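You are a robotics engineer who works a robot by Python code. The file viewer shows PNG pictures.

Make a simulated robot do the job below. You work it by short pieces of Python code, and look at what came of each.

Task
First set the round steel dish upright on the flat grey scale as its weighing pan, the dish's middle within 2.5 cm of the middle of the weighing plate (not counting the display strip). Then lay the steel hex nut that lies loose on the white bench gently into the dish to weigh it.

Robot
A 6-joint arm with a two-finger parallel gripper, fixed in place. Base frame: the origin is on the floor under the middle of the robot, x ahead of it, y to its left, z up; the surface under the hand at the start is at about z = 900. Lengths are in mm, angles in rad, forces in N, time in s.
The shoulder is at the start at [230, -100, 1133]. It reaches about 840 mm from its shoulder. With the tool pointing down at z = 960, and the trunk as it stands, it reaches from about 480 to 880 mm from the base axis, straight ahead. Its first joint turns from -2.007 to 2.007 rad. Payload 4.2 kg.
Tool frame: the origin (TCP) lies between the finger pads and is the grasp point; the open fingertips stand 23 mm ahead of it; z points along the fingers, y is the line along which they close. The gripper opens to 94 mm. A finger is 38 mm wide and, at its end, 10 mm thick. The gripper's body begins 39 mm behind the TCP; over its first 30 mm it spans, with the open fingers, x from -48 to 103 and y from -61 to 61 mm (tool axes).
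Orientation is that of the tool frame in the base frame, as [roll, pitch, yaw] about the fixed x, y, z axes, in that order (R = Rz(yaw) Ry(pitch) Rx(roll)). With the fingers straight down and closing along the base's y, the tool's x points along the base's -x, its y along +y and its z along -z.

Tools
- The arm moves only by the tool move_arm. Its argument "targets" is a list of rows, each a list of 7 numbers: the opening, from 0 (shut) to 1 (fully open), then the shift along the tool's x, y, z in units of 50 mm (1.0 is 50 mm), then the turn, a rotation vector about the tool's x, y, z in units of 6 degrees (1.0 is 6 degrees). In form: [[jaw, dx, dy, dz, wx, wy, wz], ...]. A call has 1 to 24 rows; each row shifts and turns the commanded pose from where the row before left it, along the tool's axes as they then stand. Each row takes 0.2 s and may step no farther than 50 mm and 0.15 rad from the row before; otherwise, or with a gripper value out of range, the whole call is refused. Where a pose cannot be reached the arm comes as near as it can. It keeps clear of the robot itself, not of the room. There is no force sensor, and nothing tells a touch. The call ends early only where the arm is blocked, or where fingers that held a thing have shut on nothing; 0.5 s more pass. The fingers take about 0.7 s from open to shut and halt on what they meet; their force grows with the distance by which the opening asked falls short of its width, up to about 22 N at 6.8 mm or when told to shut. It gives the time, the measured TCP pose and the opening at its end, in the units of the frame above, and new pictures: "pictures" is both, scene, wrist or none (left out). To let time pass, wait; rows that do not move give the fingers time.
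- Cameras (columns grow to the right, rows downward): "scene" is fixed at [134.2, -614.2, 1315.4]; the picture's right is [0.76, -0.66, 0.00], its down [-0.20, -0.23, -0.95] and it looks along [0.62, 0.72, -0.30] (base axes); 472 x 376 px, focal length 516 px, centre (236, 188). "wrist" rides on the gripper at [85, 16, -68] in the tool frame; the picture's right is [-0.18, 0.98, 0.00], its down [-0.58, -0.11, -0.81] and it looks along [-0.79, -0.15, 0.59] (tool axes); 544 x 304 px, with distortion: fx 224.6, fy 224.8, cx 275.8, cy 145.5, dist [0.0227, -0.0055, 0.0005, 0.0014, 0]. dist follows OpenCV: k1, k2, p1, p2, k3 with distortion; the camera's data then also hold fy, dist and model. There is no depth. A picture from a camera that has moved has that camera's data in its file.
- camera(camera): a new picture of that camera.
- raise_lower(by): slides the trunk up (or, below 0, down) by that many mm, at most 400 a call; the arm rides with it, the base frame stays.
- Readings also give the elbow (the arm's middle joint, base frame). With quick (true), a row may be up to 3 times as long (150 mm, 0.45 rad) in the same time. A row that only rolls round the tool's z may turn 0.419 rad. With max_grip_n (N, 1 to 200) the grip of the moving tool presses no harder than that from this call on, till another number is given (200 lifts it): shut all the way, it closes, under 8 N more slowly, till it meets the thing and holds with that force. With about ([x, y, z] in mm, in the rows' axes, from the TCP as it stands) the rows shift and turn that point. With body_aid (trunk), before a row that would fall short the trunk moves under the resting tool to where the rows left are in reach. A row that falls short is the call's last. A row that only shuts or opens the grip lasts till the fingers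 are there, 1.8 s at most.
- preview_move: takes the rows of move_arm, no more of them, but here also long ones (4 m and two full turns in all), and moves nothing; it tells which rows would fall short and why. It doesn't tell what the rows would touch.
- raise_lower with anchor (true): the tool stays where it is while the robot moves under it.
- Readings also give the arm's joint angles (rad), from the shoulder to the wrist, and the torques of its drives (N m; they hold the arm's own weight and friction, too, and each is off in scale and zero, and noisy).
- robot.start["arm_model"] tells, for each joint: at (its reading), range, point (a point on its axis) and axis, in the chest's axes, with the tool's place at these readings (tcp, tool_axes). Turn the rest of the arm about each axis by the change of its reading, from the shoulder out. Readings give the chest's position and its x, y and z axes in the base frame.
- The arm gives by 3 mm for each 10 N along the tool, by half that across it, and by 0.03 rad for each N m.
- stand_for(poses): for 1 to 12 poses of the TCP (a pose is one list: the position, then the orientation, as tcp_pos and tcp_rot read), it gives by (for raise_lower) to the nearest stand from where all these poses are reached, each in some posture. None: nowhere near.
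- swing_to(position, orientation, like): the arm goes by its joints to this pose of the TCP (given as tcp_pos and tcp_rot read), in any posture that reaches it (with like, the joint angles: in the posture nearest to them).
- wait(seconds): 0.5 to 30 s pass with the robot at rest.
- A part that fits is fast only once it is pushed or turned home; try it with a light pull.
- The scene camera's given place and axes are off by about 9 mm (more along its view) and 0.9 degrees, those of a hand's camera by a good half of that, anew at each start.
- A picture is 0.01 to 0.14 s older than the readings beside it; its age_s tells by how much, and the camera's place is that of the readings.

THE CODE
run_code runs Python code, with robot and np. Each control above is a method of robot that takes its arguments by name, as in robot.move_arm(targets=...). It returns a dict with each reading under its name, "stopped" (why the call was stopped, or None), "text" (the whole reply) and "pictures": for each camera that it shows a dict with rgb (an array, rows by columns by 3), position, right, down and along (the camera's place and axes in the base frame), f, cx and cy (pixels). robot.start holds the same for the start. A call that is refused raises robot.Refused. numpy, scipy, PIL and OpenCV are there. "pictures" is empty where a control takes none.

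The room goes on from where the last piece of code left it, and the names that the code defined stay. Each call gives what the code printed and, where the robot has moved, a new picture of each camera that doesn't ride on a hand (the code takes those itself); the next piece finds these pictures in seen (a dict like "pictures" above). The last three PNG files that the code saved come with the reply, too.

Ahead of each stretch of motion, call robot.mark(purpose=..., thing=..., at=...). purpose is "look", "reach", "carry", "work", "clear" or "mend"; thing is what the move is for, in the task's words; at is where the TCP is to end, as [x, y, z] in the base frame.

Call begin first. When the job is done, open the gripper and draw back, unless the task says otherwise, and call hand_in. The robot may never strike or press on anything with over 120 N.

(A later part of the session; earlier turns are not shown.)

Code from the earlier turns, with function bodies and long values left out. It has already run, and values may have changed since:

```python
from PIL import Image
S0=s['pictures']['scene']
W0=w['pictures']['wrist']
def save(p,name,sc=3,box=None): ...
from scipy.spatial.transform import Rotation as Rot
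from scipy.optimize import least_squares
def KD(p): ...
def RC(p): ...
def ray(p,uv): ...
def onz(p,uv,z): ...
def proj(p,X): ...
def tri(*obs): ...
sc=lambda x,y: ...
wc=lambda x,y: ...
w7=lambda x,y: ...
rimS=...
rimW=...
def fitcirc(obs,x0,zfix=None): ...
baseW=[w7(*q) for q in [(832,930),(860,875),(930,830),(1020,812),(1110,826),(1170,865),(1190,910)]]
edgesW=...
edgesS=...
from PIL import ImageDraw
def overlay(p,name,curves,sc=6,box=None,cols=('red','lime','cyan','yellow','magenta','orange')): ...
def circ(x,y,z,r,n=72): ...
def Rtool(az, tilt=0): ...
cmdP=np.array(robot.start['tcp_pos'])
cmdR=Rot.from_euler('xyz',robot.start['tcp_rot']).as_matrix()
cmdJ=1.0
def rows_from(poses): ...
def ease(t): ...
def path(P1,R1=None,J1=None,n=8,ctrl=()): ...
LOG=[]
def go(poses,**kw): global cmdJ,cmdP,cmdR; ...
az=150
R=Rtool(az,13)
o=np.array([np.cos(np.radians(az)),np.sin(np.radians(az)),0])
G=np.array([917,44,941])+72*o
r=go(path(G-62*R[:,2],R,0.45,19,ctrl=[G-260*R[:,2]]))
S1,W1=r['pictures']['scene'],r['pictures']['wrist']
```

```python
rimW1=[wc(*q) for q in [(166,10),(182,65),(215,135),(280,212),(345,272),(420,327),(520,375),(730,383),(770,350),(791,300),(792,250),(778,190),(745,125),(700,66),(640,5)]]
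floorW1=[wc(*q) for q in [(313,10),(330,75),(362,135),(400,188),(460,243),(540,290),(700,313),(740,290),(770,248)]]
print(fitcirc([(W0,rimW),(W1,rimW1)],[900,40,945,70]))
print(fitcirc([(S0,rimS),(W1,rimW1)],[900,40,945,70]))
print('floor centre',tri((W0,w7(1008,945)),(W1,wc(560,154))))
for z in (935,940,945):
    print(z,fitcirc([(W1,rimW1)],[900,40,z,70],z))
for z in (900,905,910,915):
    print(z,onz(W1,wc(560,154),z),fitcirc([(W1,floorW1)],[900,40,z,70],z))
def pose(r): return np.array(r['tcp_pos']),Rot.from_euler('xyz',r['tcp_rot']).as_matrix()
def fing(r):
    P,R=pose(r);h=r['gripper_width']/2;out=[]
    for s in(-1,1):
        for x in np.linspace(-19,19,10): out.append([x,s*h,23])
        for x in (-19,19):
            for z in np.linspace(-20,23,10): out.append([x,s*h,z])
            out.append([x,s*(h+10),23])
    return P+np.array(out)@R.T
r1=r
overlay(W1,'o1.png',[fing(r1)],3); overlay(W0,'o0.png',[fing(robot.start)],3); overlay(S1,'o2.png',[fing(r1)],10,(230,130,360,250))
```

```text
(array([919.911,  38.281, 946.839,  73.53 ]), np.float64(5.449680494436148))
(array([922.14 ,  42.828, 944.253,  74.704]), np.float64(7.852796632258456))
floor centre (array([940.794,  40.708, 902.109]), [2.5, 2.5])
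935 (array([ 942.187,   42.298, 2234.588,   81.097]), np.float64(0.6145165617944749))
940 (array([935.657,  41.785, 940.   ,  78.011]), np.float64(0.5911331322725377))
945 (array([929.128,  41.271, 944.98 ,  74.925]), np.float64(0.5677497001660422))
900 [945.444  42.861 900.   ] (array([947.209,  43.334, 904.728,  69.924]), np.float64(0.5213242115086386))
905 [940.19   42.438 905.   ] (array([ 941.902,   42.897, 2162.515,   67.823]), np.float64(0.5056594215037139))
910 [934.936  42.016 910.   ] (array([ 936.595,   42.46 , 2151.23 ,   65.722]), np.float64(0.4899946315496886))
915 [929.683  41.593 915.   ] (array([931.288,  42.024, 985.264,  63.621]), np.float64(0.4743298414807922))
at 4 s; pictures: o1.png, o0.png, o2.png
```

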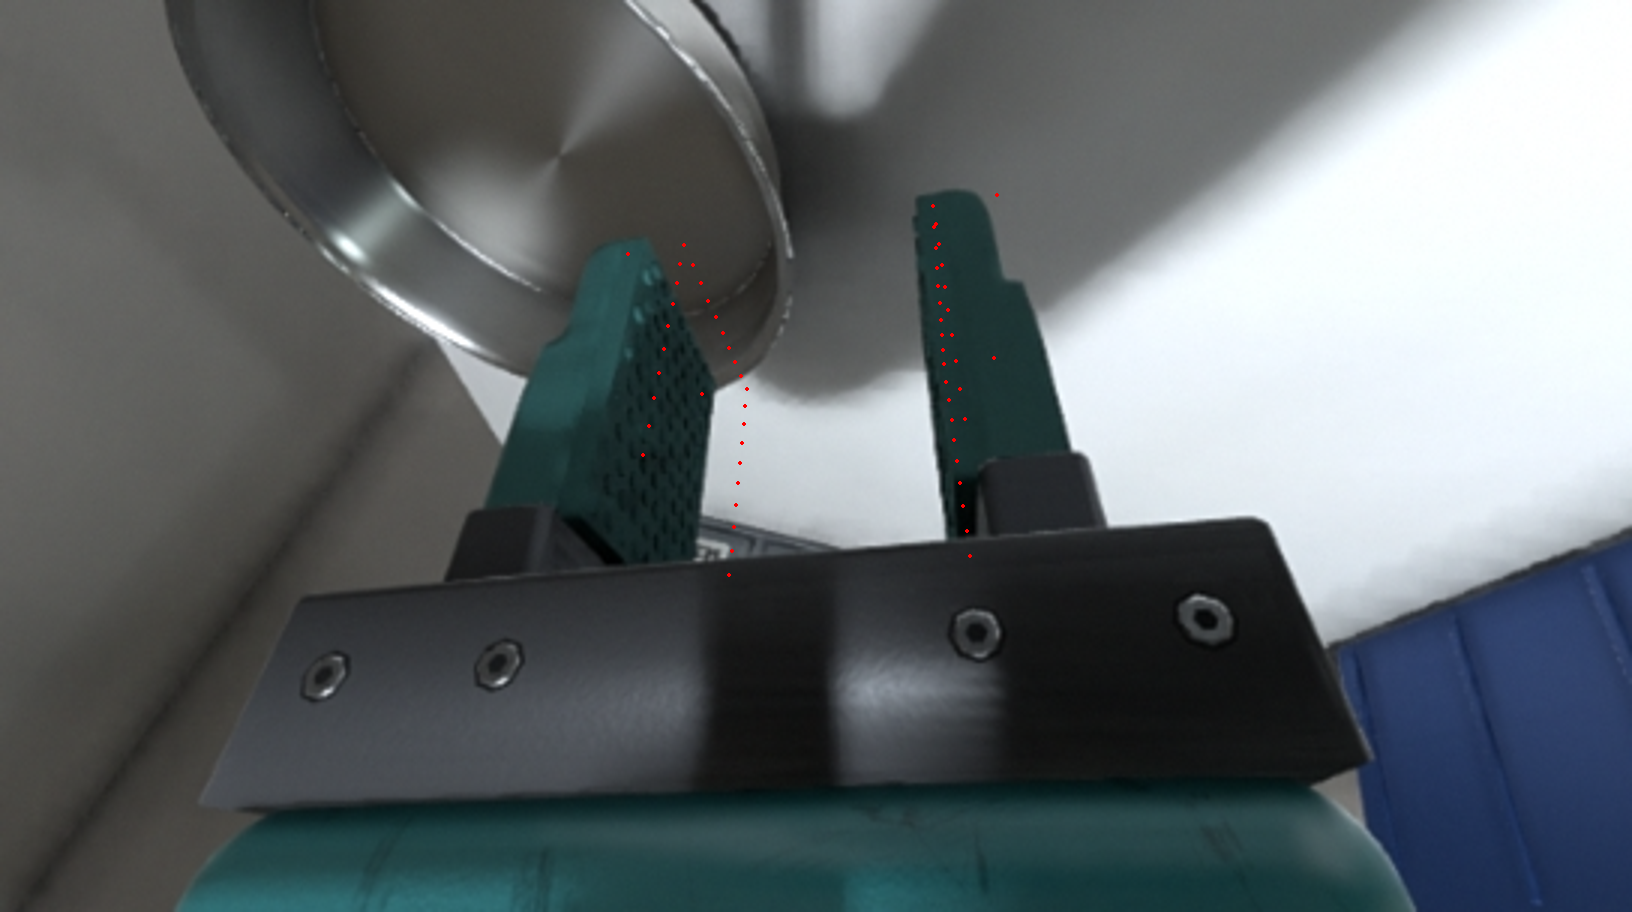

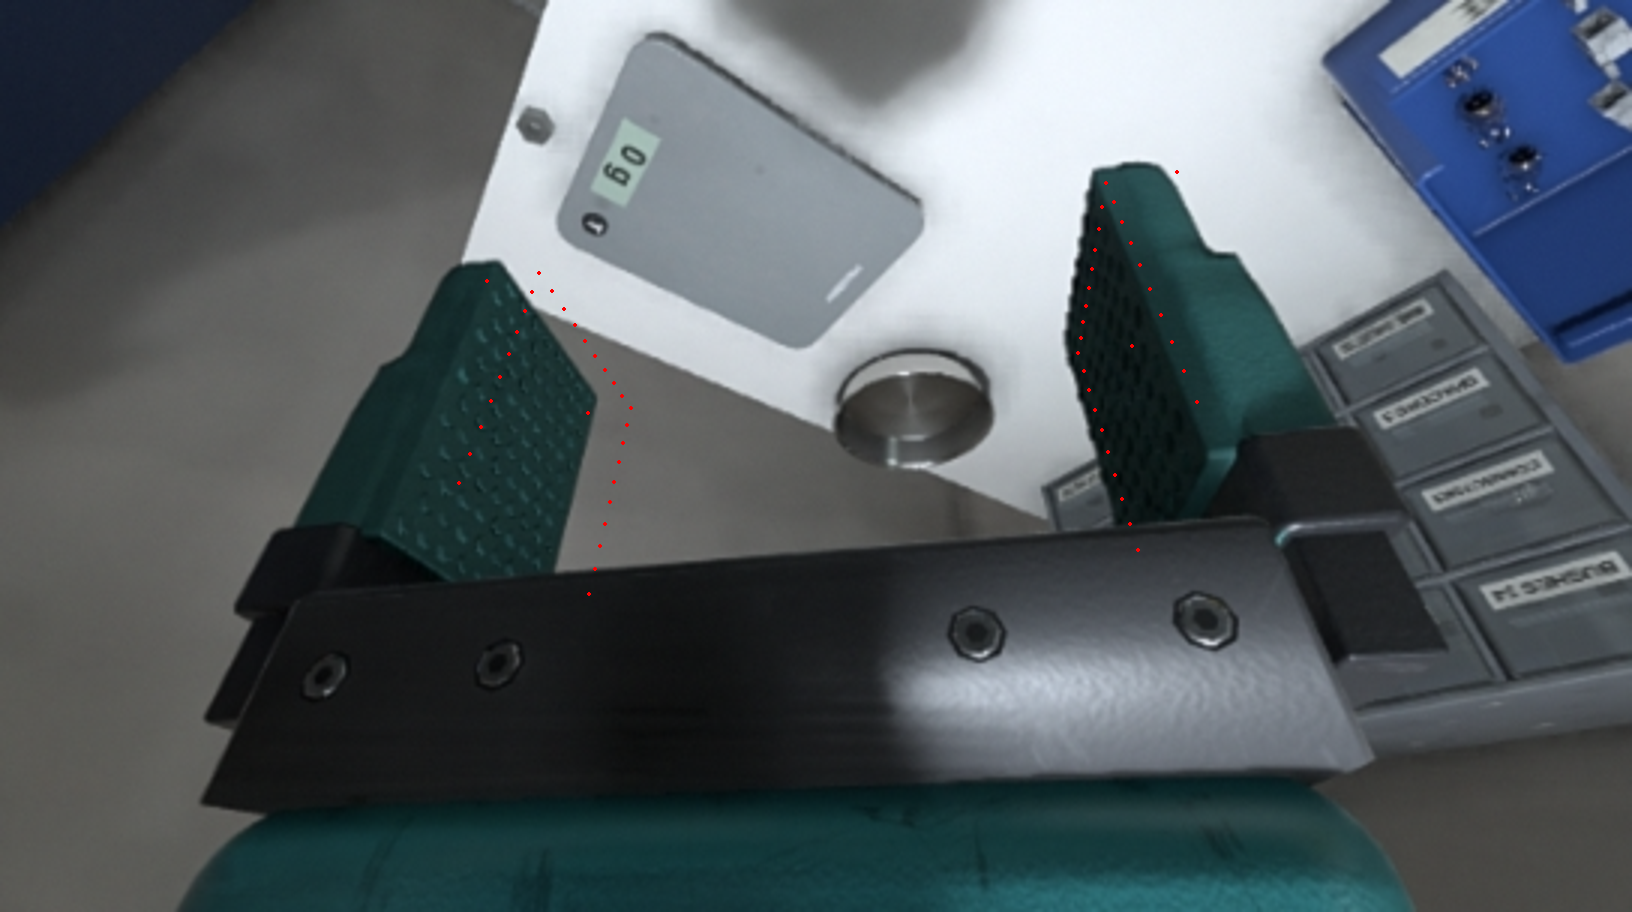

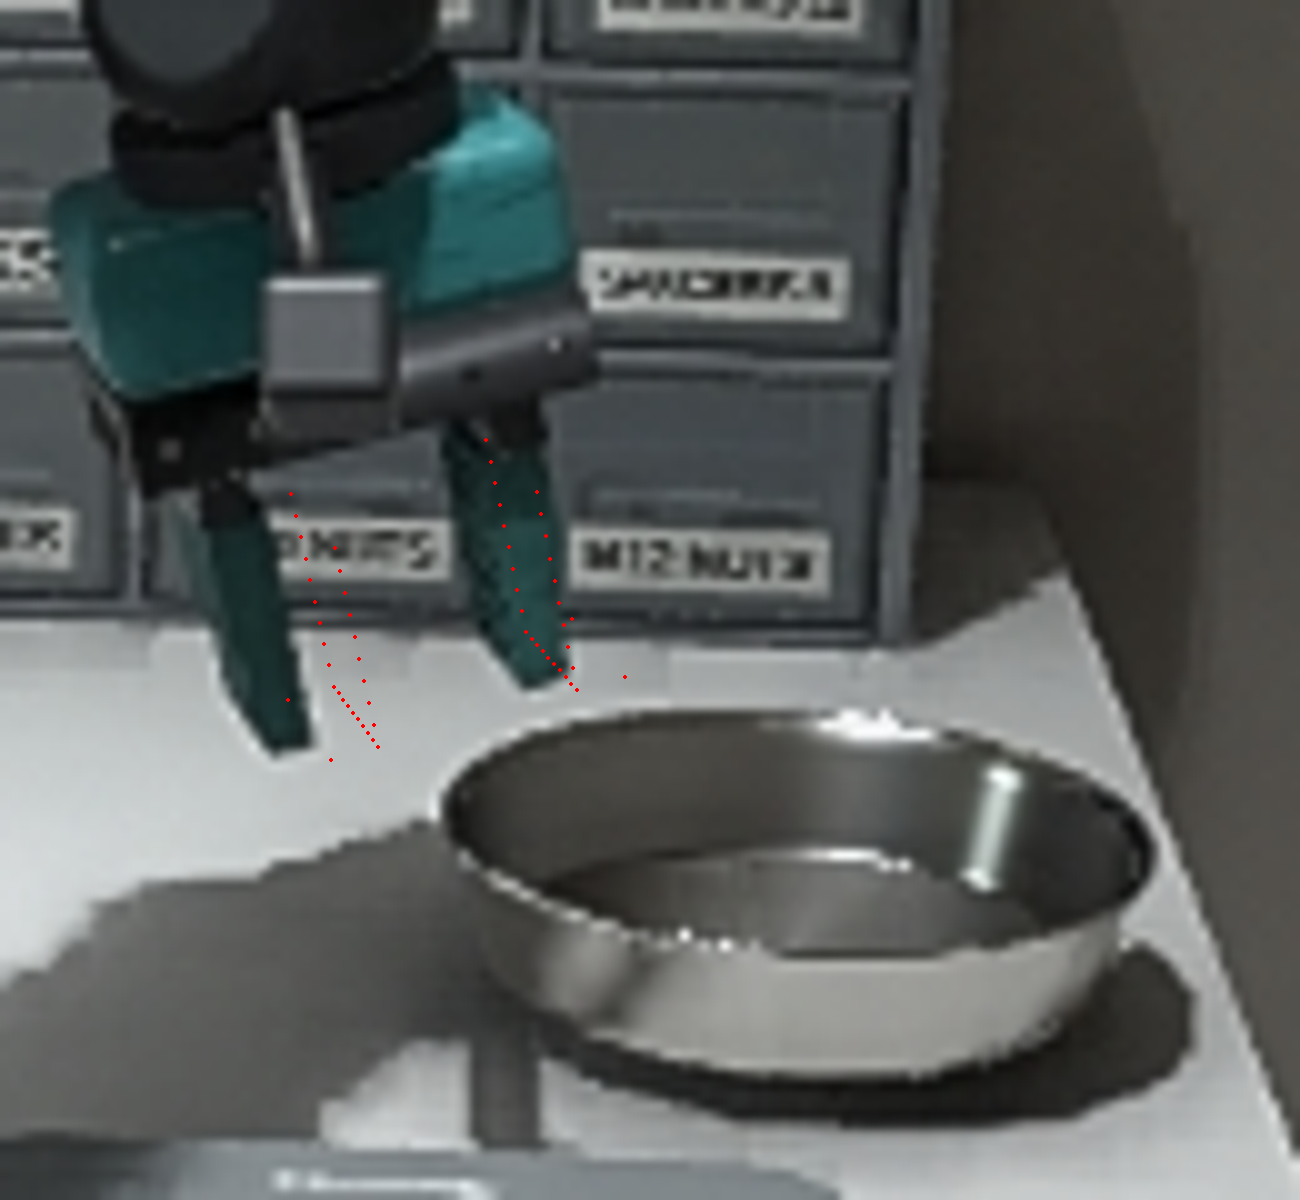

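```python
overlay(S0,'o0.png',[fing(robot.start)],12,(80,20,180,100))
save(W1,'w1c.png',6,(40,0,280,140))
save(W0,'w0c.png',16,(270,108,340,165))
```

```text
at 4 s; pictures: o0.png, w1c.png, w0c.png
```

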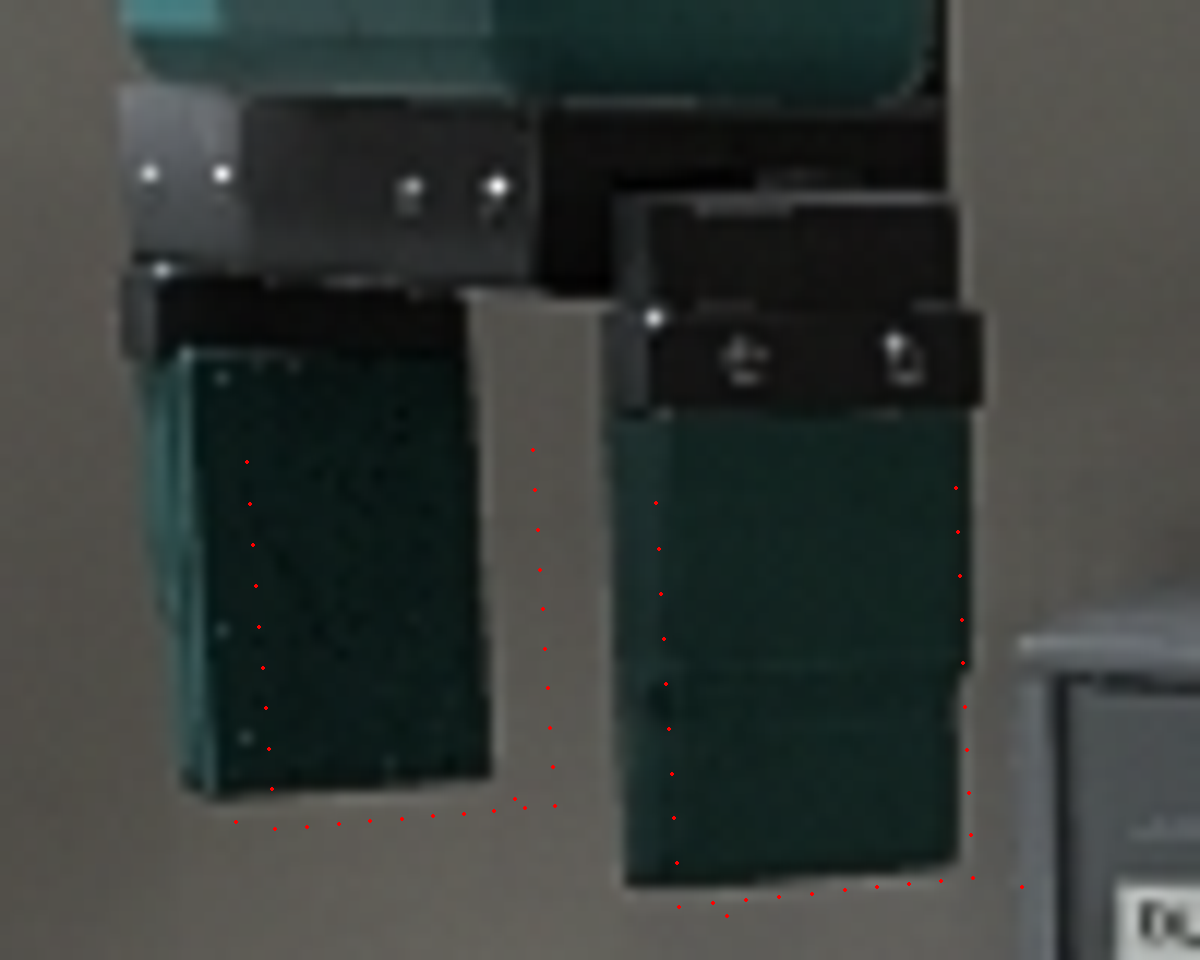

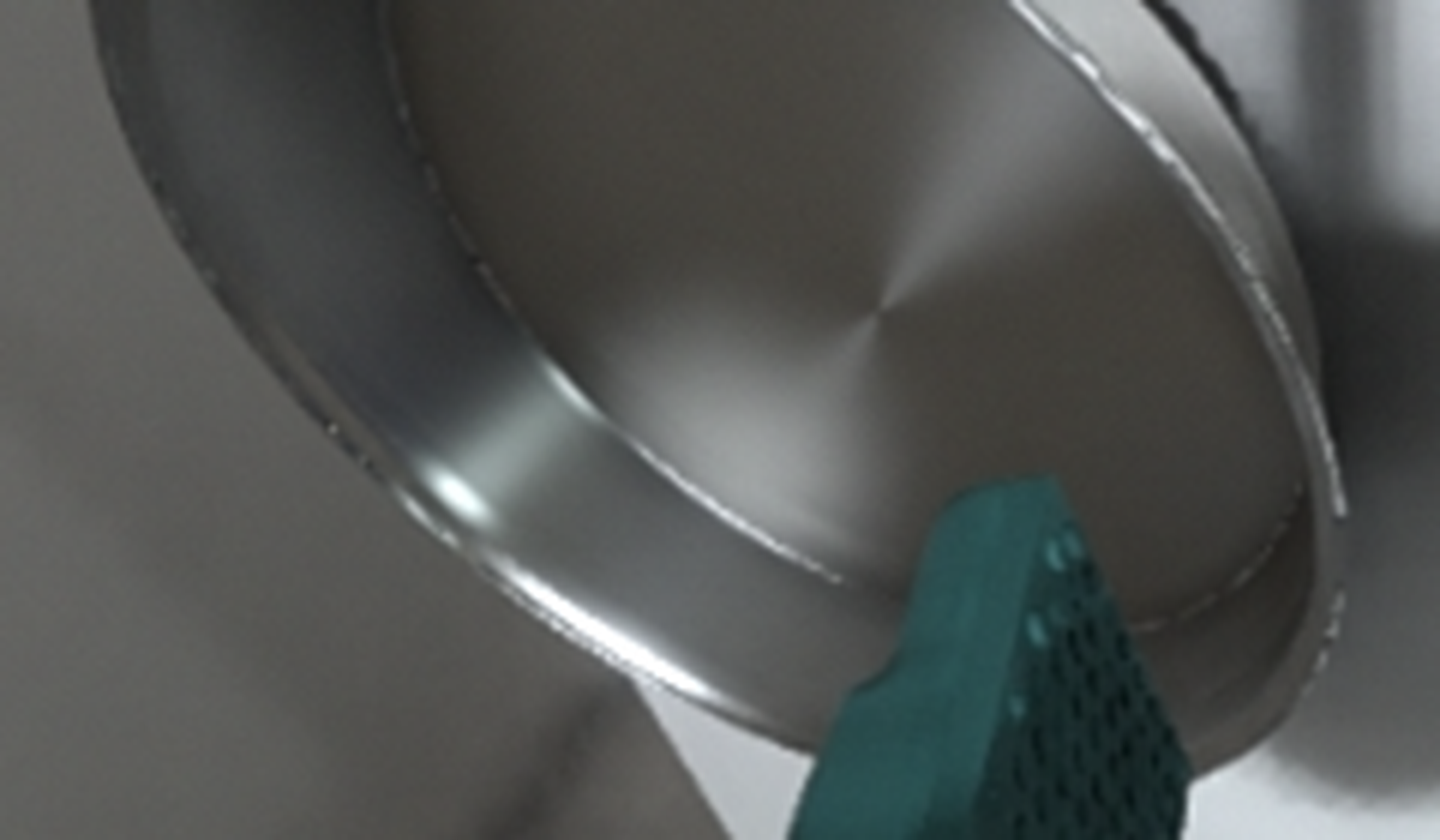

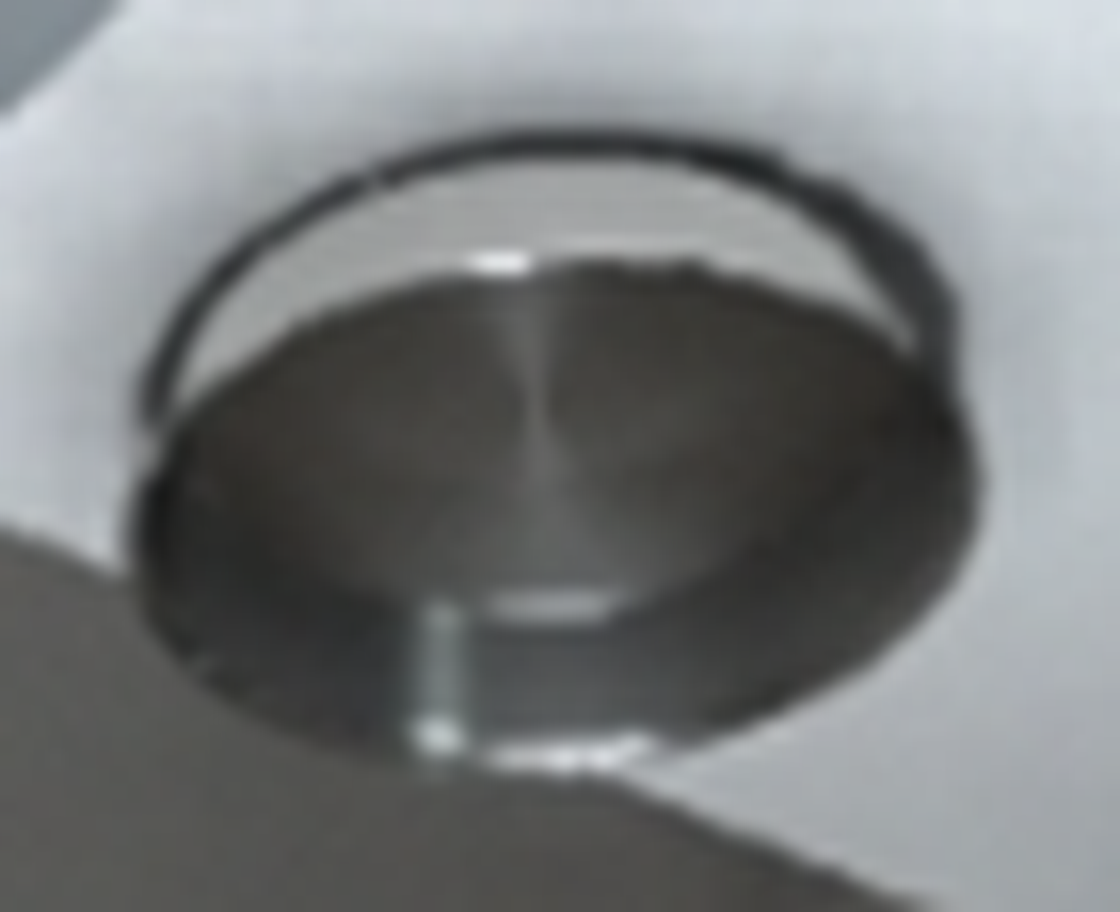

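```python
def corr(p,e):
    q=dict(p);M=RC(p); U,_,Vt=np.linalg.svd(M);M=U@Vt
    q['position']=np.array(p['position'])+M.T@e[:3]; M2=Rot.from_rotvec(np.radians(e[3:6])).as_matrix().T@M
    q['right'],q['down'],q['along']=M2; return q
def cres(p,pts,x,y,z,rad):
    pts=np.array(pts,float); C=proj(p,circ(x,y,z,rad,360)); T=np.roll(C,-1,0)-np.roll(C,1,0);T/=np.linalg.norm(T,axis=1)[:,None]
    D=pts[:,None]-C[None]; i=np.argmin((D**2).sum(-1),1); d=D[np.arange(len(pts)),i]
    return d[:,0]*T[i,1]-d[:,1]*T[i,0]
w6=lambda x,y:(40+x/6,y/6); w16=lambda x,y:(270+x/16,108+y/16); s12=lambda x,y:(80+x/12,20+y/12); s10=lambda x,y:(230+x/10,130+y/10); s14=lambda x,y:(265+x/14,192+y/14)
rimW1=[w6(*q) for q in [(90,10),(120,125),(200,275),(330,435),(450,555),(630,678),(800,752),(1210,772),(1290,715),(1340,615),(1346,510),(1318,380),(1250,250),(1160,135),(1025,0)]]
floorW1=[w6(*q) for q in [(385,20),(403,108),(432,185),(481,268),(570,392),(690,488),(838,579),(1150,627),(1240,582),(1297,495)]]
rimW=[w16(*q) for q in [(128,540),(175,425),(300,325),(500,258),(700,262),(860,312),(985,490),(940,605),(760,728),(560,775),(350,762),(200,685)]]
rimS=[s14(*q) for q in [(125,270),(200,190),(350,138),(520,124),(850,158),(1020,215),(1130,320),(1060,408),(950,452),(720,474),(500,458),(300,402),(170,335)]]
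floorS=[s14(*q) for q in [(330,358),(450,328),(690,328),(765,344),(940,405)]]
FW=[(W0,robot.start,(1,-1),wc(497,261)),(W0,robot.start,(-1,-1),wc(596,400)),(W0,robot.start,(1,1),wc(1093,171)),(W0,robot.start,(-1,1),wc(1068,342)),
    (W1,r1,(1,-1),w6(1056,476)),(W1,r1,(-1,-1),w6(1192,772)),(W1,r1,(1,1),wc(918,196))]
FS=[(S0,robot.start,(1,1),s12(218,800)),(S0,robot.start,(-1,1),s12(493,778)),(S0,robot.start,(1,-1),s12(625,884)),
    (S1,r1,(1,1),s10(313,746)),(S1,r1,(1,-1),s10(527,690)),(S1,r1,(-1,-1),s10(480,628))]
PTS={'tare':[('s',S0,sc(686,700)),('w',W0,w7(268,524))],'logo':[('s',S0,sc(470,410)),('w',W0,w7(850,662))],
 'd1':[('s',S0,sc(353,711)),('w',W0,w7(337,275))],'d2':[('s',S0,sc(357,664)),('w',W0,w7(422,322))],'d3':[('s',S0,sc(586,674)),('w',W0,w7(335,484))],'d4':[('s',S0,sc(589,722)),('w',W0,w7(258,441))],
 'spot':[('s',S0,sc(303,554)),('w',W0,w7(652,395))]}
RIM=[('s',S0,rimS),('w',W0,rimW),('w',W1,rimW1)];FLO=[('s',S0,floorS),('w',W1,floorW1),('w',W0,[w16(550,607)])];CEN=[(W1,w6(880,311),.5),(W0,w16(537,410),1.)]
names=list(PTS)
def res(x):
    ew,es=x[:6],x[6:12];dh,dz,dw=x[12:15];cx,cy,zr,rr,zf,rf,zs=x[15:22];XY=x[22:].reshape(-1,2)
    C=lambda k,p:corr(p,ew if k=='w' else es)
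    o=[ew[:3]/3.5,ew[3:]/.4,es[:3]/[6,6,10],es[3:]/.6,[(dh-.5)/.7,dz/.7,dw/.5,(zf-903)/3]]
    for k,F in(('w',FW),('s',FS)):
        for p,r,(sx,sy),uv in F:
            P,R=pose(r);o.append((proj(C(k,p),P+R@[sx*(19+dw),sy*(r['gripper_width']/2+dh),23+dz])[0]-uv)/.7)
    for k,p,pts in RIM:o.append(cres(C(k,p),pts,cx,cy,zr,rr)/.7)
    for k,p,pts in FLO:o.append(cres(C(k,p),pts,cx,cy,zf+.7,rf)/.8)
    for p,uv,s in CEN:o.append((proj(C('w',p),[cx,cy,zf])[0]-uv)/s)
    for n,xy in zip(names,XY):
        for k,p,uv in PTS[n]:o.append((proj(C(k,p),[*xy,zs])[0]-uv)/.6)
    return np.concatenate([np.ravel(a) for a in o])
x0=np.r_[np.zeros(15),925,42,940,75,903,66,922,np.ravel([onz(W0,PTS[n][1][2],922)[:2] for n in names])]
o=least_squares(res,x0,diff_step=None); X=o.x; sd=np.sqrt(np.diag(np.linalg.inv(o.jac.T@o.jac)))
print(np.std(o.fun));print(X[:6],X[6:12],X[12:15]);print(X[15:22],sd[15:22]);print(dict(zip(names,X[22:].reshape(-1,2))));print(o.fun.round(1))
```

```text
0.6253379731331897
[ 2.374 -0.262  4.118 -0.428  0.911  0.17 ] [ 0.586  3.669 -0.754  0.162  0.571 -0.508] [ 0.936  0.12  -0.463]
[931.963  49.602 939.361  75.756 909.206  64.041 915.646] [1.096 0.531 1.116 0.515 1.313 0.594 1.532]
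{'tare': array([ 685.546, -154.435]), 'logo': array([770.881,  10.359]), 'd1': array([ 616.679, -102.565]), 'd2': array([633.345, -85.654]), 'd3': array([ 675.796, -128.607]), 'd4': array([ 658.795, -145.228]), 'spot': array([664.828, -29.747])}
[ 0.7 -0.1  1.2 -1.1  2.3  0.4  0.1  0.6 -0.1  0.3  1.  -0.8  0.6  0.2
 -0.9  2.1 -0.1  2.1  0.3  1.2  1.  -0.2 -0.6  0.7 -0.3 -0.7  0.4 -1.8
 -0.7 -1.1 -0.1  0.1 -0.2  0.5  0.6 -0.3  0.6  0.  -0.3 -0.1 -0.6  0.7
 -0.   0.5 -0.2 -0.1  0.2  0.5  0.9  0.5 -0.3 -0.3 -0.3  0.6  0.5  0.9
  0.6  0.2 -0.3  0.2  0.3  0.5  0.2  0.1 -0.  -0.2  0.5  0.1 -0.1  0.1
  0.4 -1.4 -1.3  0.1  0.8  0.4  0.2 -0.3 -1.6 -1.1  0.2  0.9  0.8  0.1
 -0.2  0.2  0.8  0.2  0.1 -0.2  0.2 -1.4  0.3  0.1 -0.3 -0.4  0.4  0.6
  0.6  0.1 -0.1 -0.2 -0.   0.1  0.1  0.1  0.1  0.5  0.3  0.  -0.2 -0.3
 -0.3  0.1 -0.4  0.2 -0.2  0.5  0.1  0.2  0.2 -0.1 -0.2 -0.4 -0.4  0.2
 -0.   0.4  0.2  0.1]
at 4 s; pictures: none, as the robot has not moved
```

```python
EW,ES=X[:6].copy(),X[6:12].copy(); cw=lambda p:corr(p,EW); cs=lambda p:corr(p,ES)
dx,dy,zr,rr,zf,rf,zs=X[15:22]
cur=[circ(dx,dy,zr,rr),circ(dx,dy,zf,rf),circ(dx,dy,zr-3,rr-3.5)]
overlay(cs(S0),'o0.png',cur,14,(265,192,360,250)); overlay(cw(W1),'o1.png',cur,6,(40,0,280,140)); overlay(cw(W0),'o2.png',cur,16,(270,108,340,165))
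u=np.array([1,1,0])/2**.5; v=np.array([-1,1,0])/2**.5
uv_=lambda P:np.array([P@u,P@v]).round(1)
for k in edgesW:
    print(k,[uv_(onz(cw(W0),w7(*q),zs)) for q in edgesW[k]],[uv_(onz(cs(S0),sc(*q),zs)) for q in edgesS[k]])
print({n:uv_(np.r_[xy,0]) for n,xy in zip(names,X[22:].reshape(-1,2))})
print('nut top',tri((cs(S0),sc(535,843)),(cw(W0),w7(128,298))))
for z in (895,900,905,910):
    print(z,'front',[uv_(onz(cw(W0),w7(*q),z)) for q in[(160,0),(0,480)]],[uv_(onz(cs(S0),sc(*q),z)) for q in[(0,884),(1228,948)]])
    print(z,'right',[uv_(onz(cw(W0),w7(*q),z)) for q in[(130,720),(820,1007)]],[uv_(onz(cw(W1),w6(*q),z)) for q in[(635,685),(735,838)]],[uv_(onz(cs(S0),sc(*q),z)) for q in[(880,50),(1230,945)]])
```

```text
near [array([ 351.9, -472.6]), array([ 351.9, -595.8])] [array([ 346.2, -471.1]), array([ 343. , -605.2])]
right [array([ 372.6, -620.1]), array([ 549.9, -621.7])] [array([ 365.5, -622.6]), array([ 550.1, -623.8])]
far [array([ 569.6, -605.1]), array([ 570.4, -470.3])] [array([ 569.6, -610.3]), array([ 570.9, -467.3])]
left [array([ 371. , -454.2]), array([ 547.6, -452.5])] [array([ 550.1, -454.7]), array([ 364.1, -455.9])]
{'tare': array([ 375.6, -594. ]), 'logo': array([ 552.4, -537.8]), 'd1': array([ 363.5, -508.6]), 'd2': array([ 387.3, -508.4]), 'd3': array([ 386.9, -568.8]), 'd4': array([ 363.1, -568.5]), 'spot': array([ 449.1, -491.1])}
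nut top (array([ 618.743, -164.983,  905.039]), [0.8, 0.8])
895 front [array([ 305.6, -480.6]), array([ 304.9, -642.1])] [array([ 309. , -425.9]), array([ 305.9, -717.7])]
895 right [array([ 365.9, -720.8]), array([ 671.9, -723.6])] [array([ 824.5, -725.1]), array([ 887.9, -723.8])] [array([1018.2, -722.2]), array([ 307.2, -718.4])]
900 front [array([ 305.9, -477.9]), array([ 305.2, -637.6])] [array([ 301.2, -427.1]), array([ 298.1, -715.4])]
900 right [array([ 365.5, -715.3]), array([ 667.9, -718.1])] [array([ 816.9, -719.1]), array([ 878.4, -717.8])] [array([1001.9, -719.9]), array([ 299.4, -716.2])]
905 front [array([ 306.2, -475.3]), array([ 305.6, -633.1])] [array([ 293.4, -428.4]), array([ 290.4, -713.2])]
905 right [array([ 365.1, -709.8]), array([ 663.9, -712.6])] [array([ 809.3, -713.1]), array([ 868.9, -711.9])] [array([ 985.6, -717.6]), array([ 291.6, -713.9])]
910 front [array([ 306.6, -472.7]), array([ 305.9, -628.5])] [array([ 285.6, -429.6]), array([ 282.6, -710.9])]
910 right [array([ 364.7, -704.4]), array([ 659.9, -707.1])] [array([ 801.7, -707.1]), array([ 859.4, -705.9])] [array([ 969.3, -715.3]), array([ 283.8, -711.7])]
at 4 s; pictures: o0.png, o1.png, o2.png
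```

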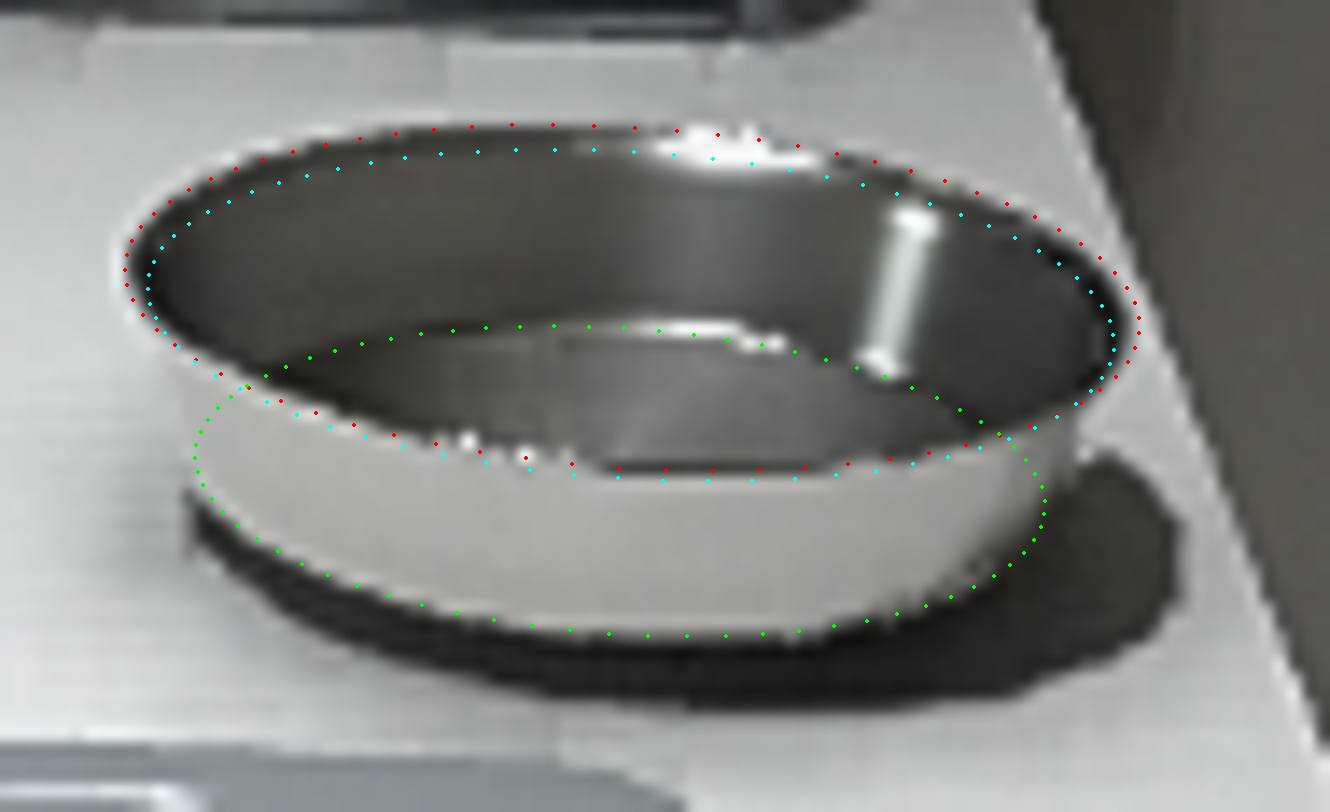

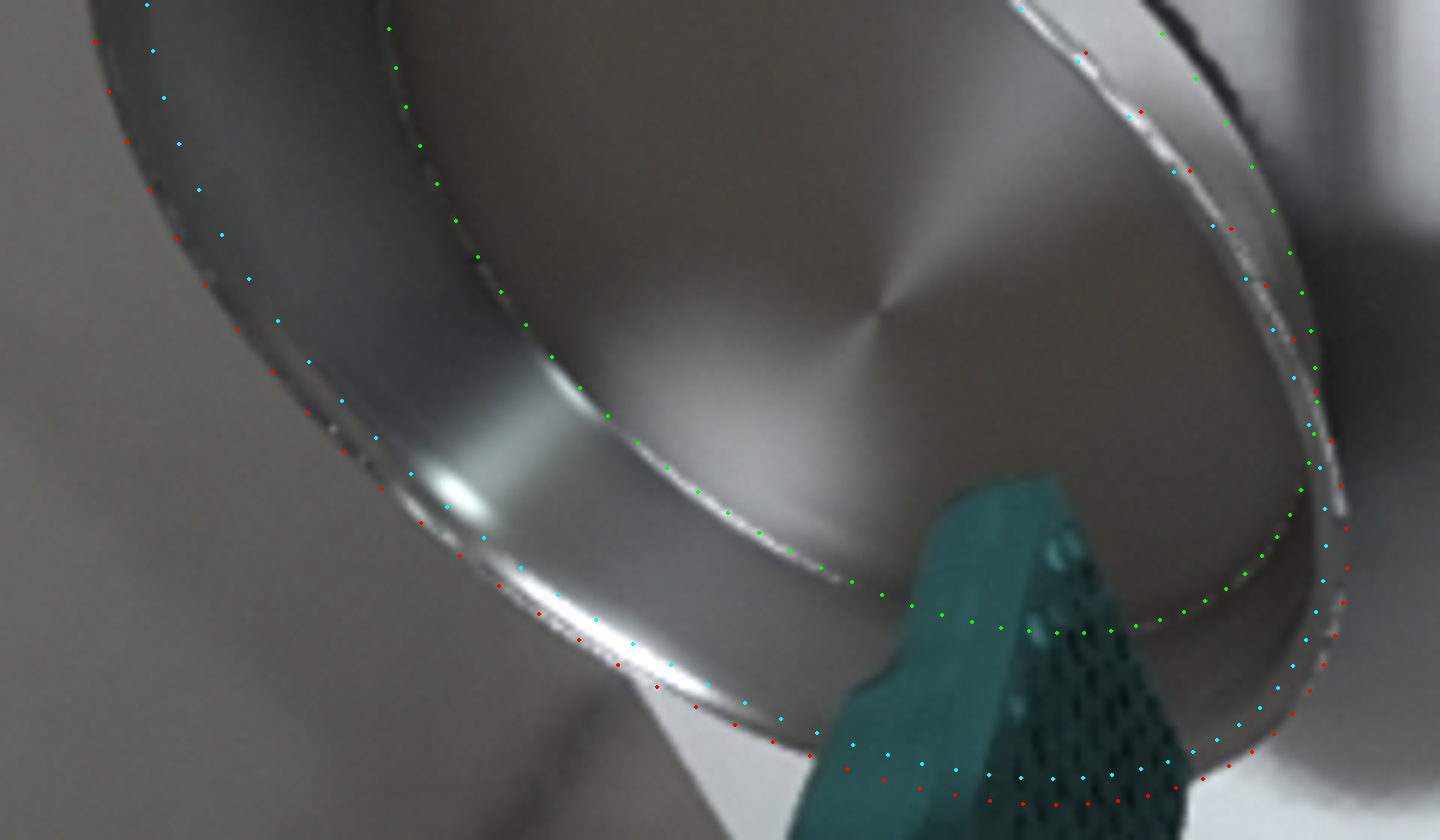

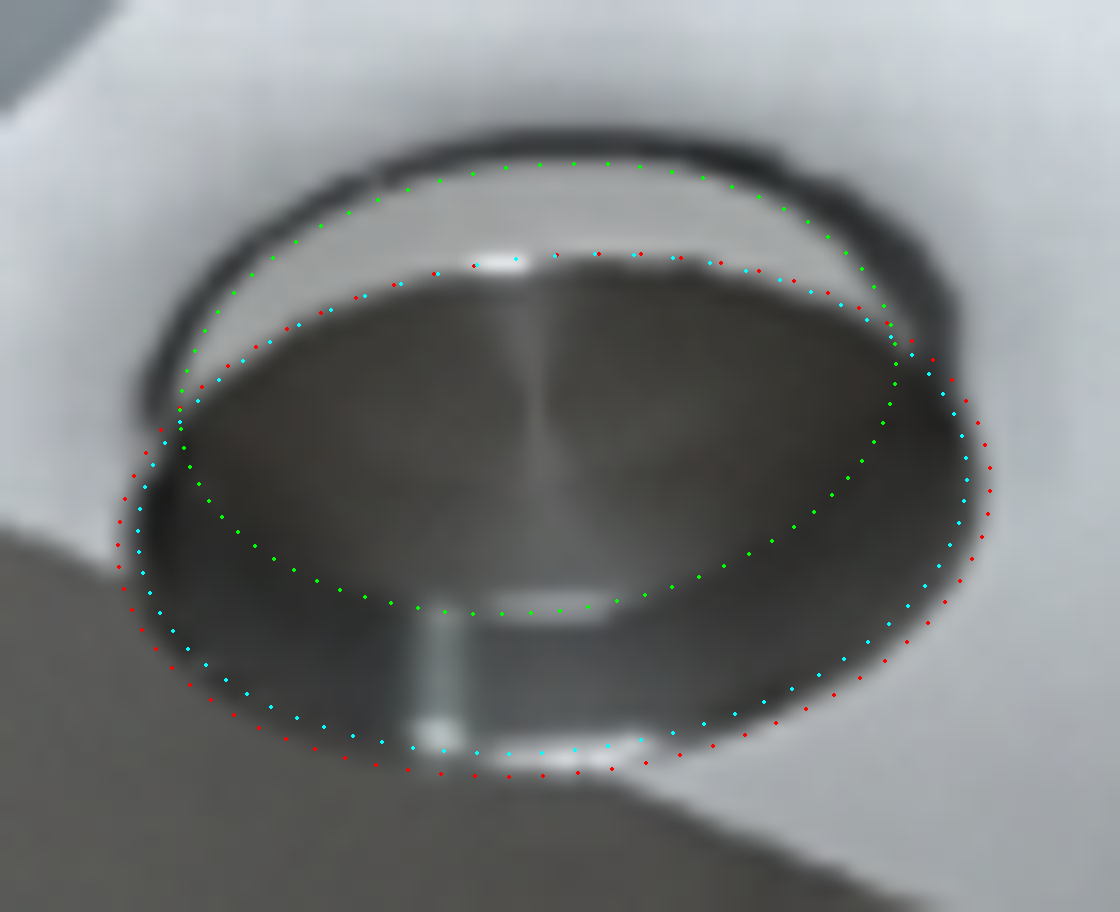

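```python
az=150;Rg=Rtool(az,17); og=np.array([np.cos(np.radians(az)),np.sin(np.radians(az)),0])
G=np.array([dx,dy,939])+72.5*og
robot.mark(purpose='reach',thing='round steel dish',at=[float(a) for a in G])
r2=go(path(G+[1,-.3,0],Rg,0.26,7,ctrl=[G-35*Rg[:,2]]))
S2,W2=r2['pictures']['scene'],r2['pictures']['wrist']
overlay(cw(W2),'w2.png',cur[:2]+[fing(r2)],3);overlay(cs(S2),'s2.png',[fing(r2)],10,(230,130,360,250))
```

```text
clock: 6.0
tcp_pos: [869.7, 84.8, 940.2]
tcp_rot: [-2.846, -0.001, -2.093]
gripper_width: 25.0
joint angles: [-0.386, 1.23, 0.0, 0.813, 0.37, 0.88, -0.974]
joint torques: [0.0, -20.08, -0.16, -5.83, 0.24, -0.18, 0.0]
elbow: [546.4, 28.7, 1216.3]
joints allow a turn about the tool's z of: [3.84, -1.92]
trunk travel left (down, up): [-728.0, 262.0]
chest position: [231.2, -0.6, 1133.0]
chest axes: [[1.0, 0.0, -0.0001], [0.0, 1.0, 0.0], [0.0001, 0.0, 1.0]]
stopped None cmd [870.176  85.552 939.   ] err [-0.476 -0.752  1.2  ] roterr [-0.     0.001  0.001]
at 6 s; pictures: scene, w2.png, s2.png
```

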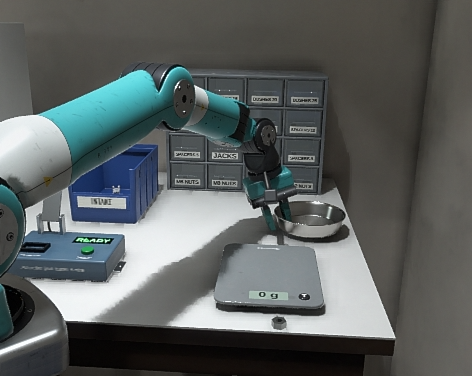

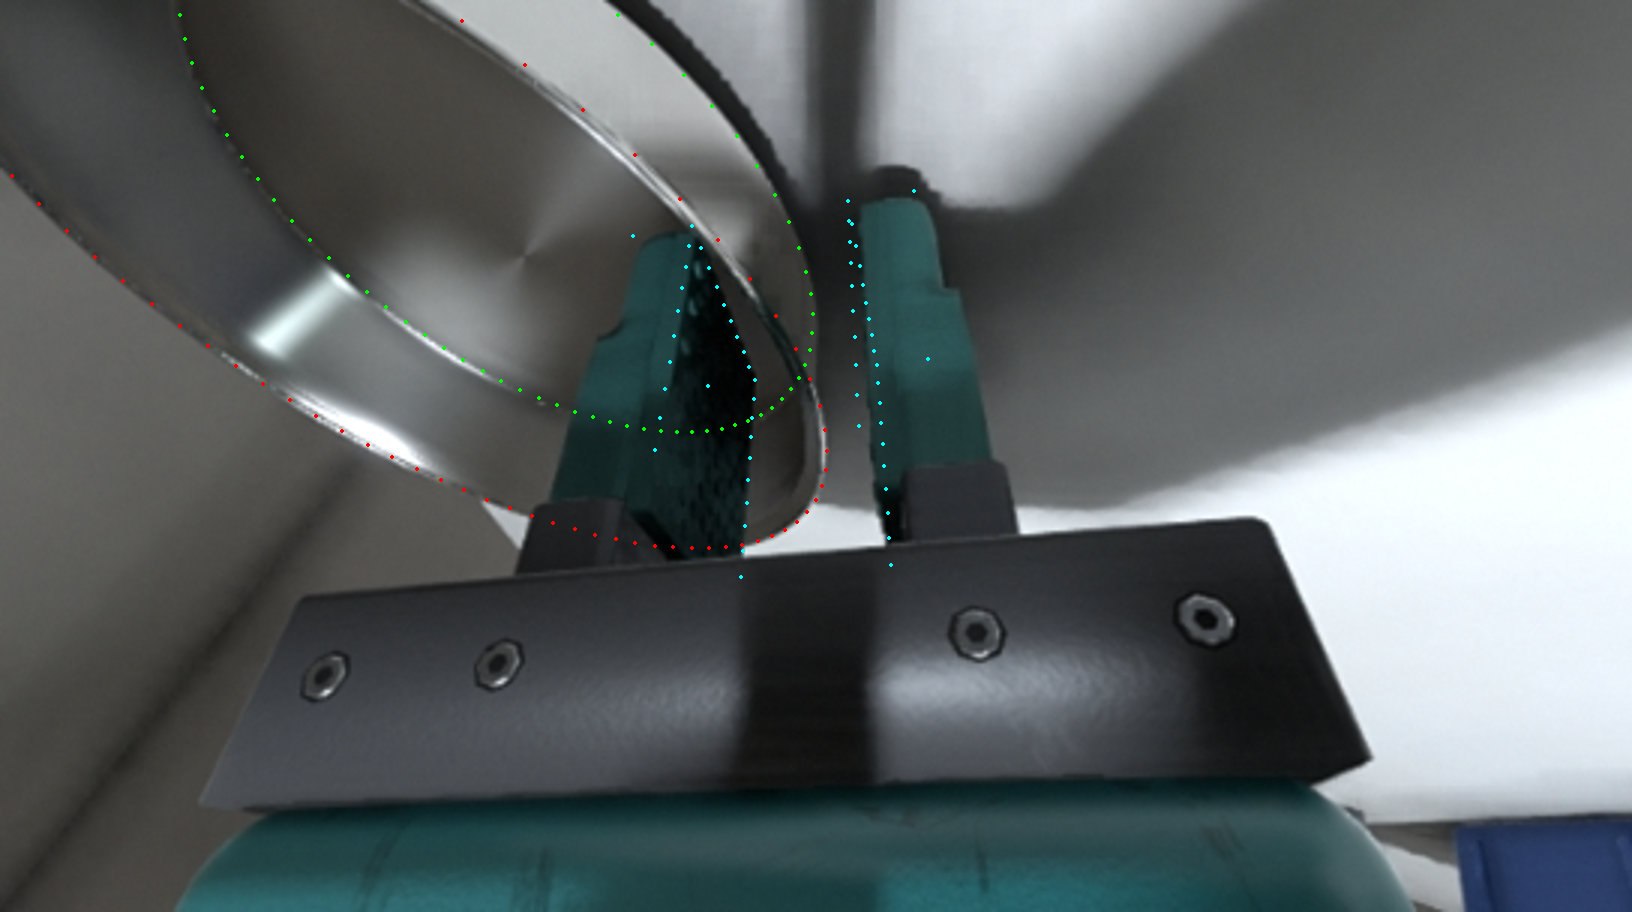

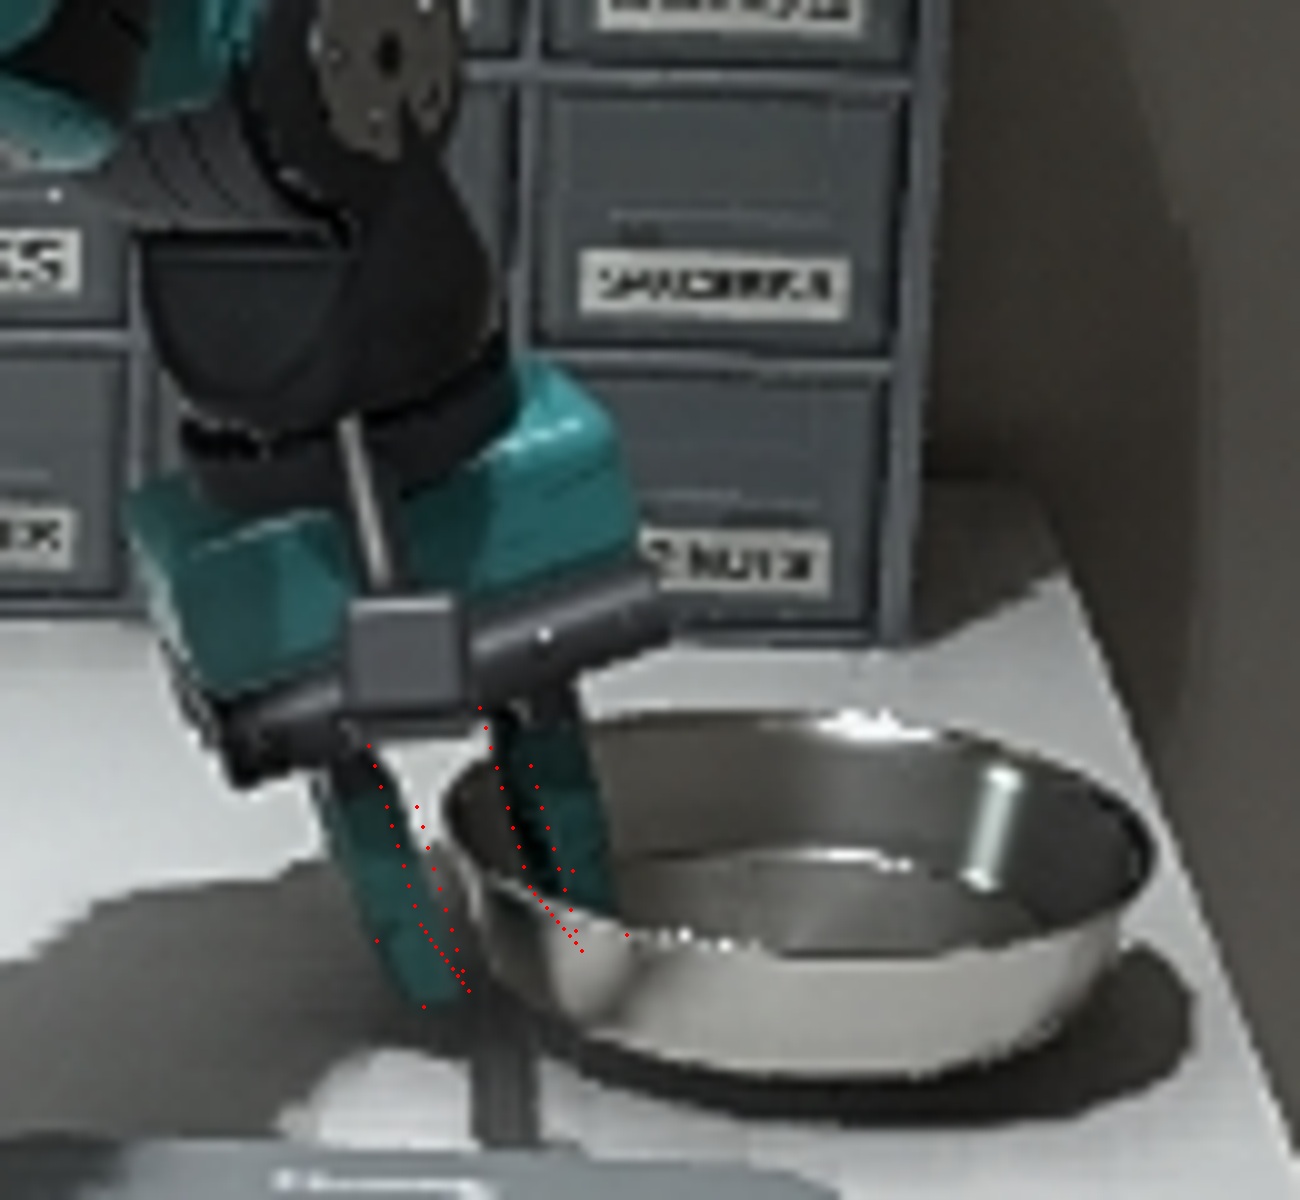

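```python
r3=go([(cmdP,cmdR,0.0)])
S3,W3=r3['pictures']['scene'],r3['pictures']['wrist']
overlay(cw(W3),'w3.png',cur[:2]+[np.array([[dx,dy,zf]])],3);overlay(cs(S3),'s3.png',cur[:2],10,(230,130,360,250)); save(W2,'w2c.png',5,(0,0,330,200))
```

```text
clock: 6.5
tcp_pos: [869.7, 85.2, 941.7]
tcp_rot: [-2.836, -0.001, -2.096]
gripper_width: 6.9
joint angles: [-0.387, 1.227, 0.0, 0.817, 0.379, 0.871, -0.977]
joint torques: [-0.99, -18.6, -0.01, -4.94, -0.08, 0.11, -0.07]
elbow: [547.0, 27.9, 1216.3]
joints allow a turn about the tool's z of: [3.84, -1.92]
trunk travel left (down, up): [-728.0, 262.0]
chest position: [231.1, -0.7, 1133.1]
chest axes: [[1.0, -0.0001, 0.0], [0.0001, 1.0, 0.0], [0.0, 0.0, 1.0]]
stopped None cmd [870.176  85.552 939.   ] err [-0.476 -0.352  2.7  ] roterr [-0.005 -0.007 -0.002]
at 7 s; pictures: scene, w3.png, s3.png, w2c.png
```

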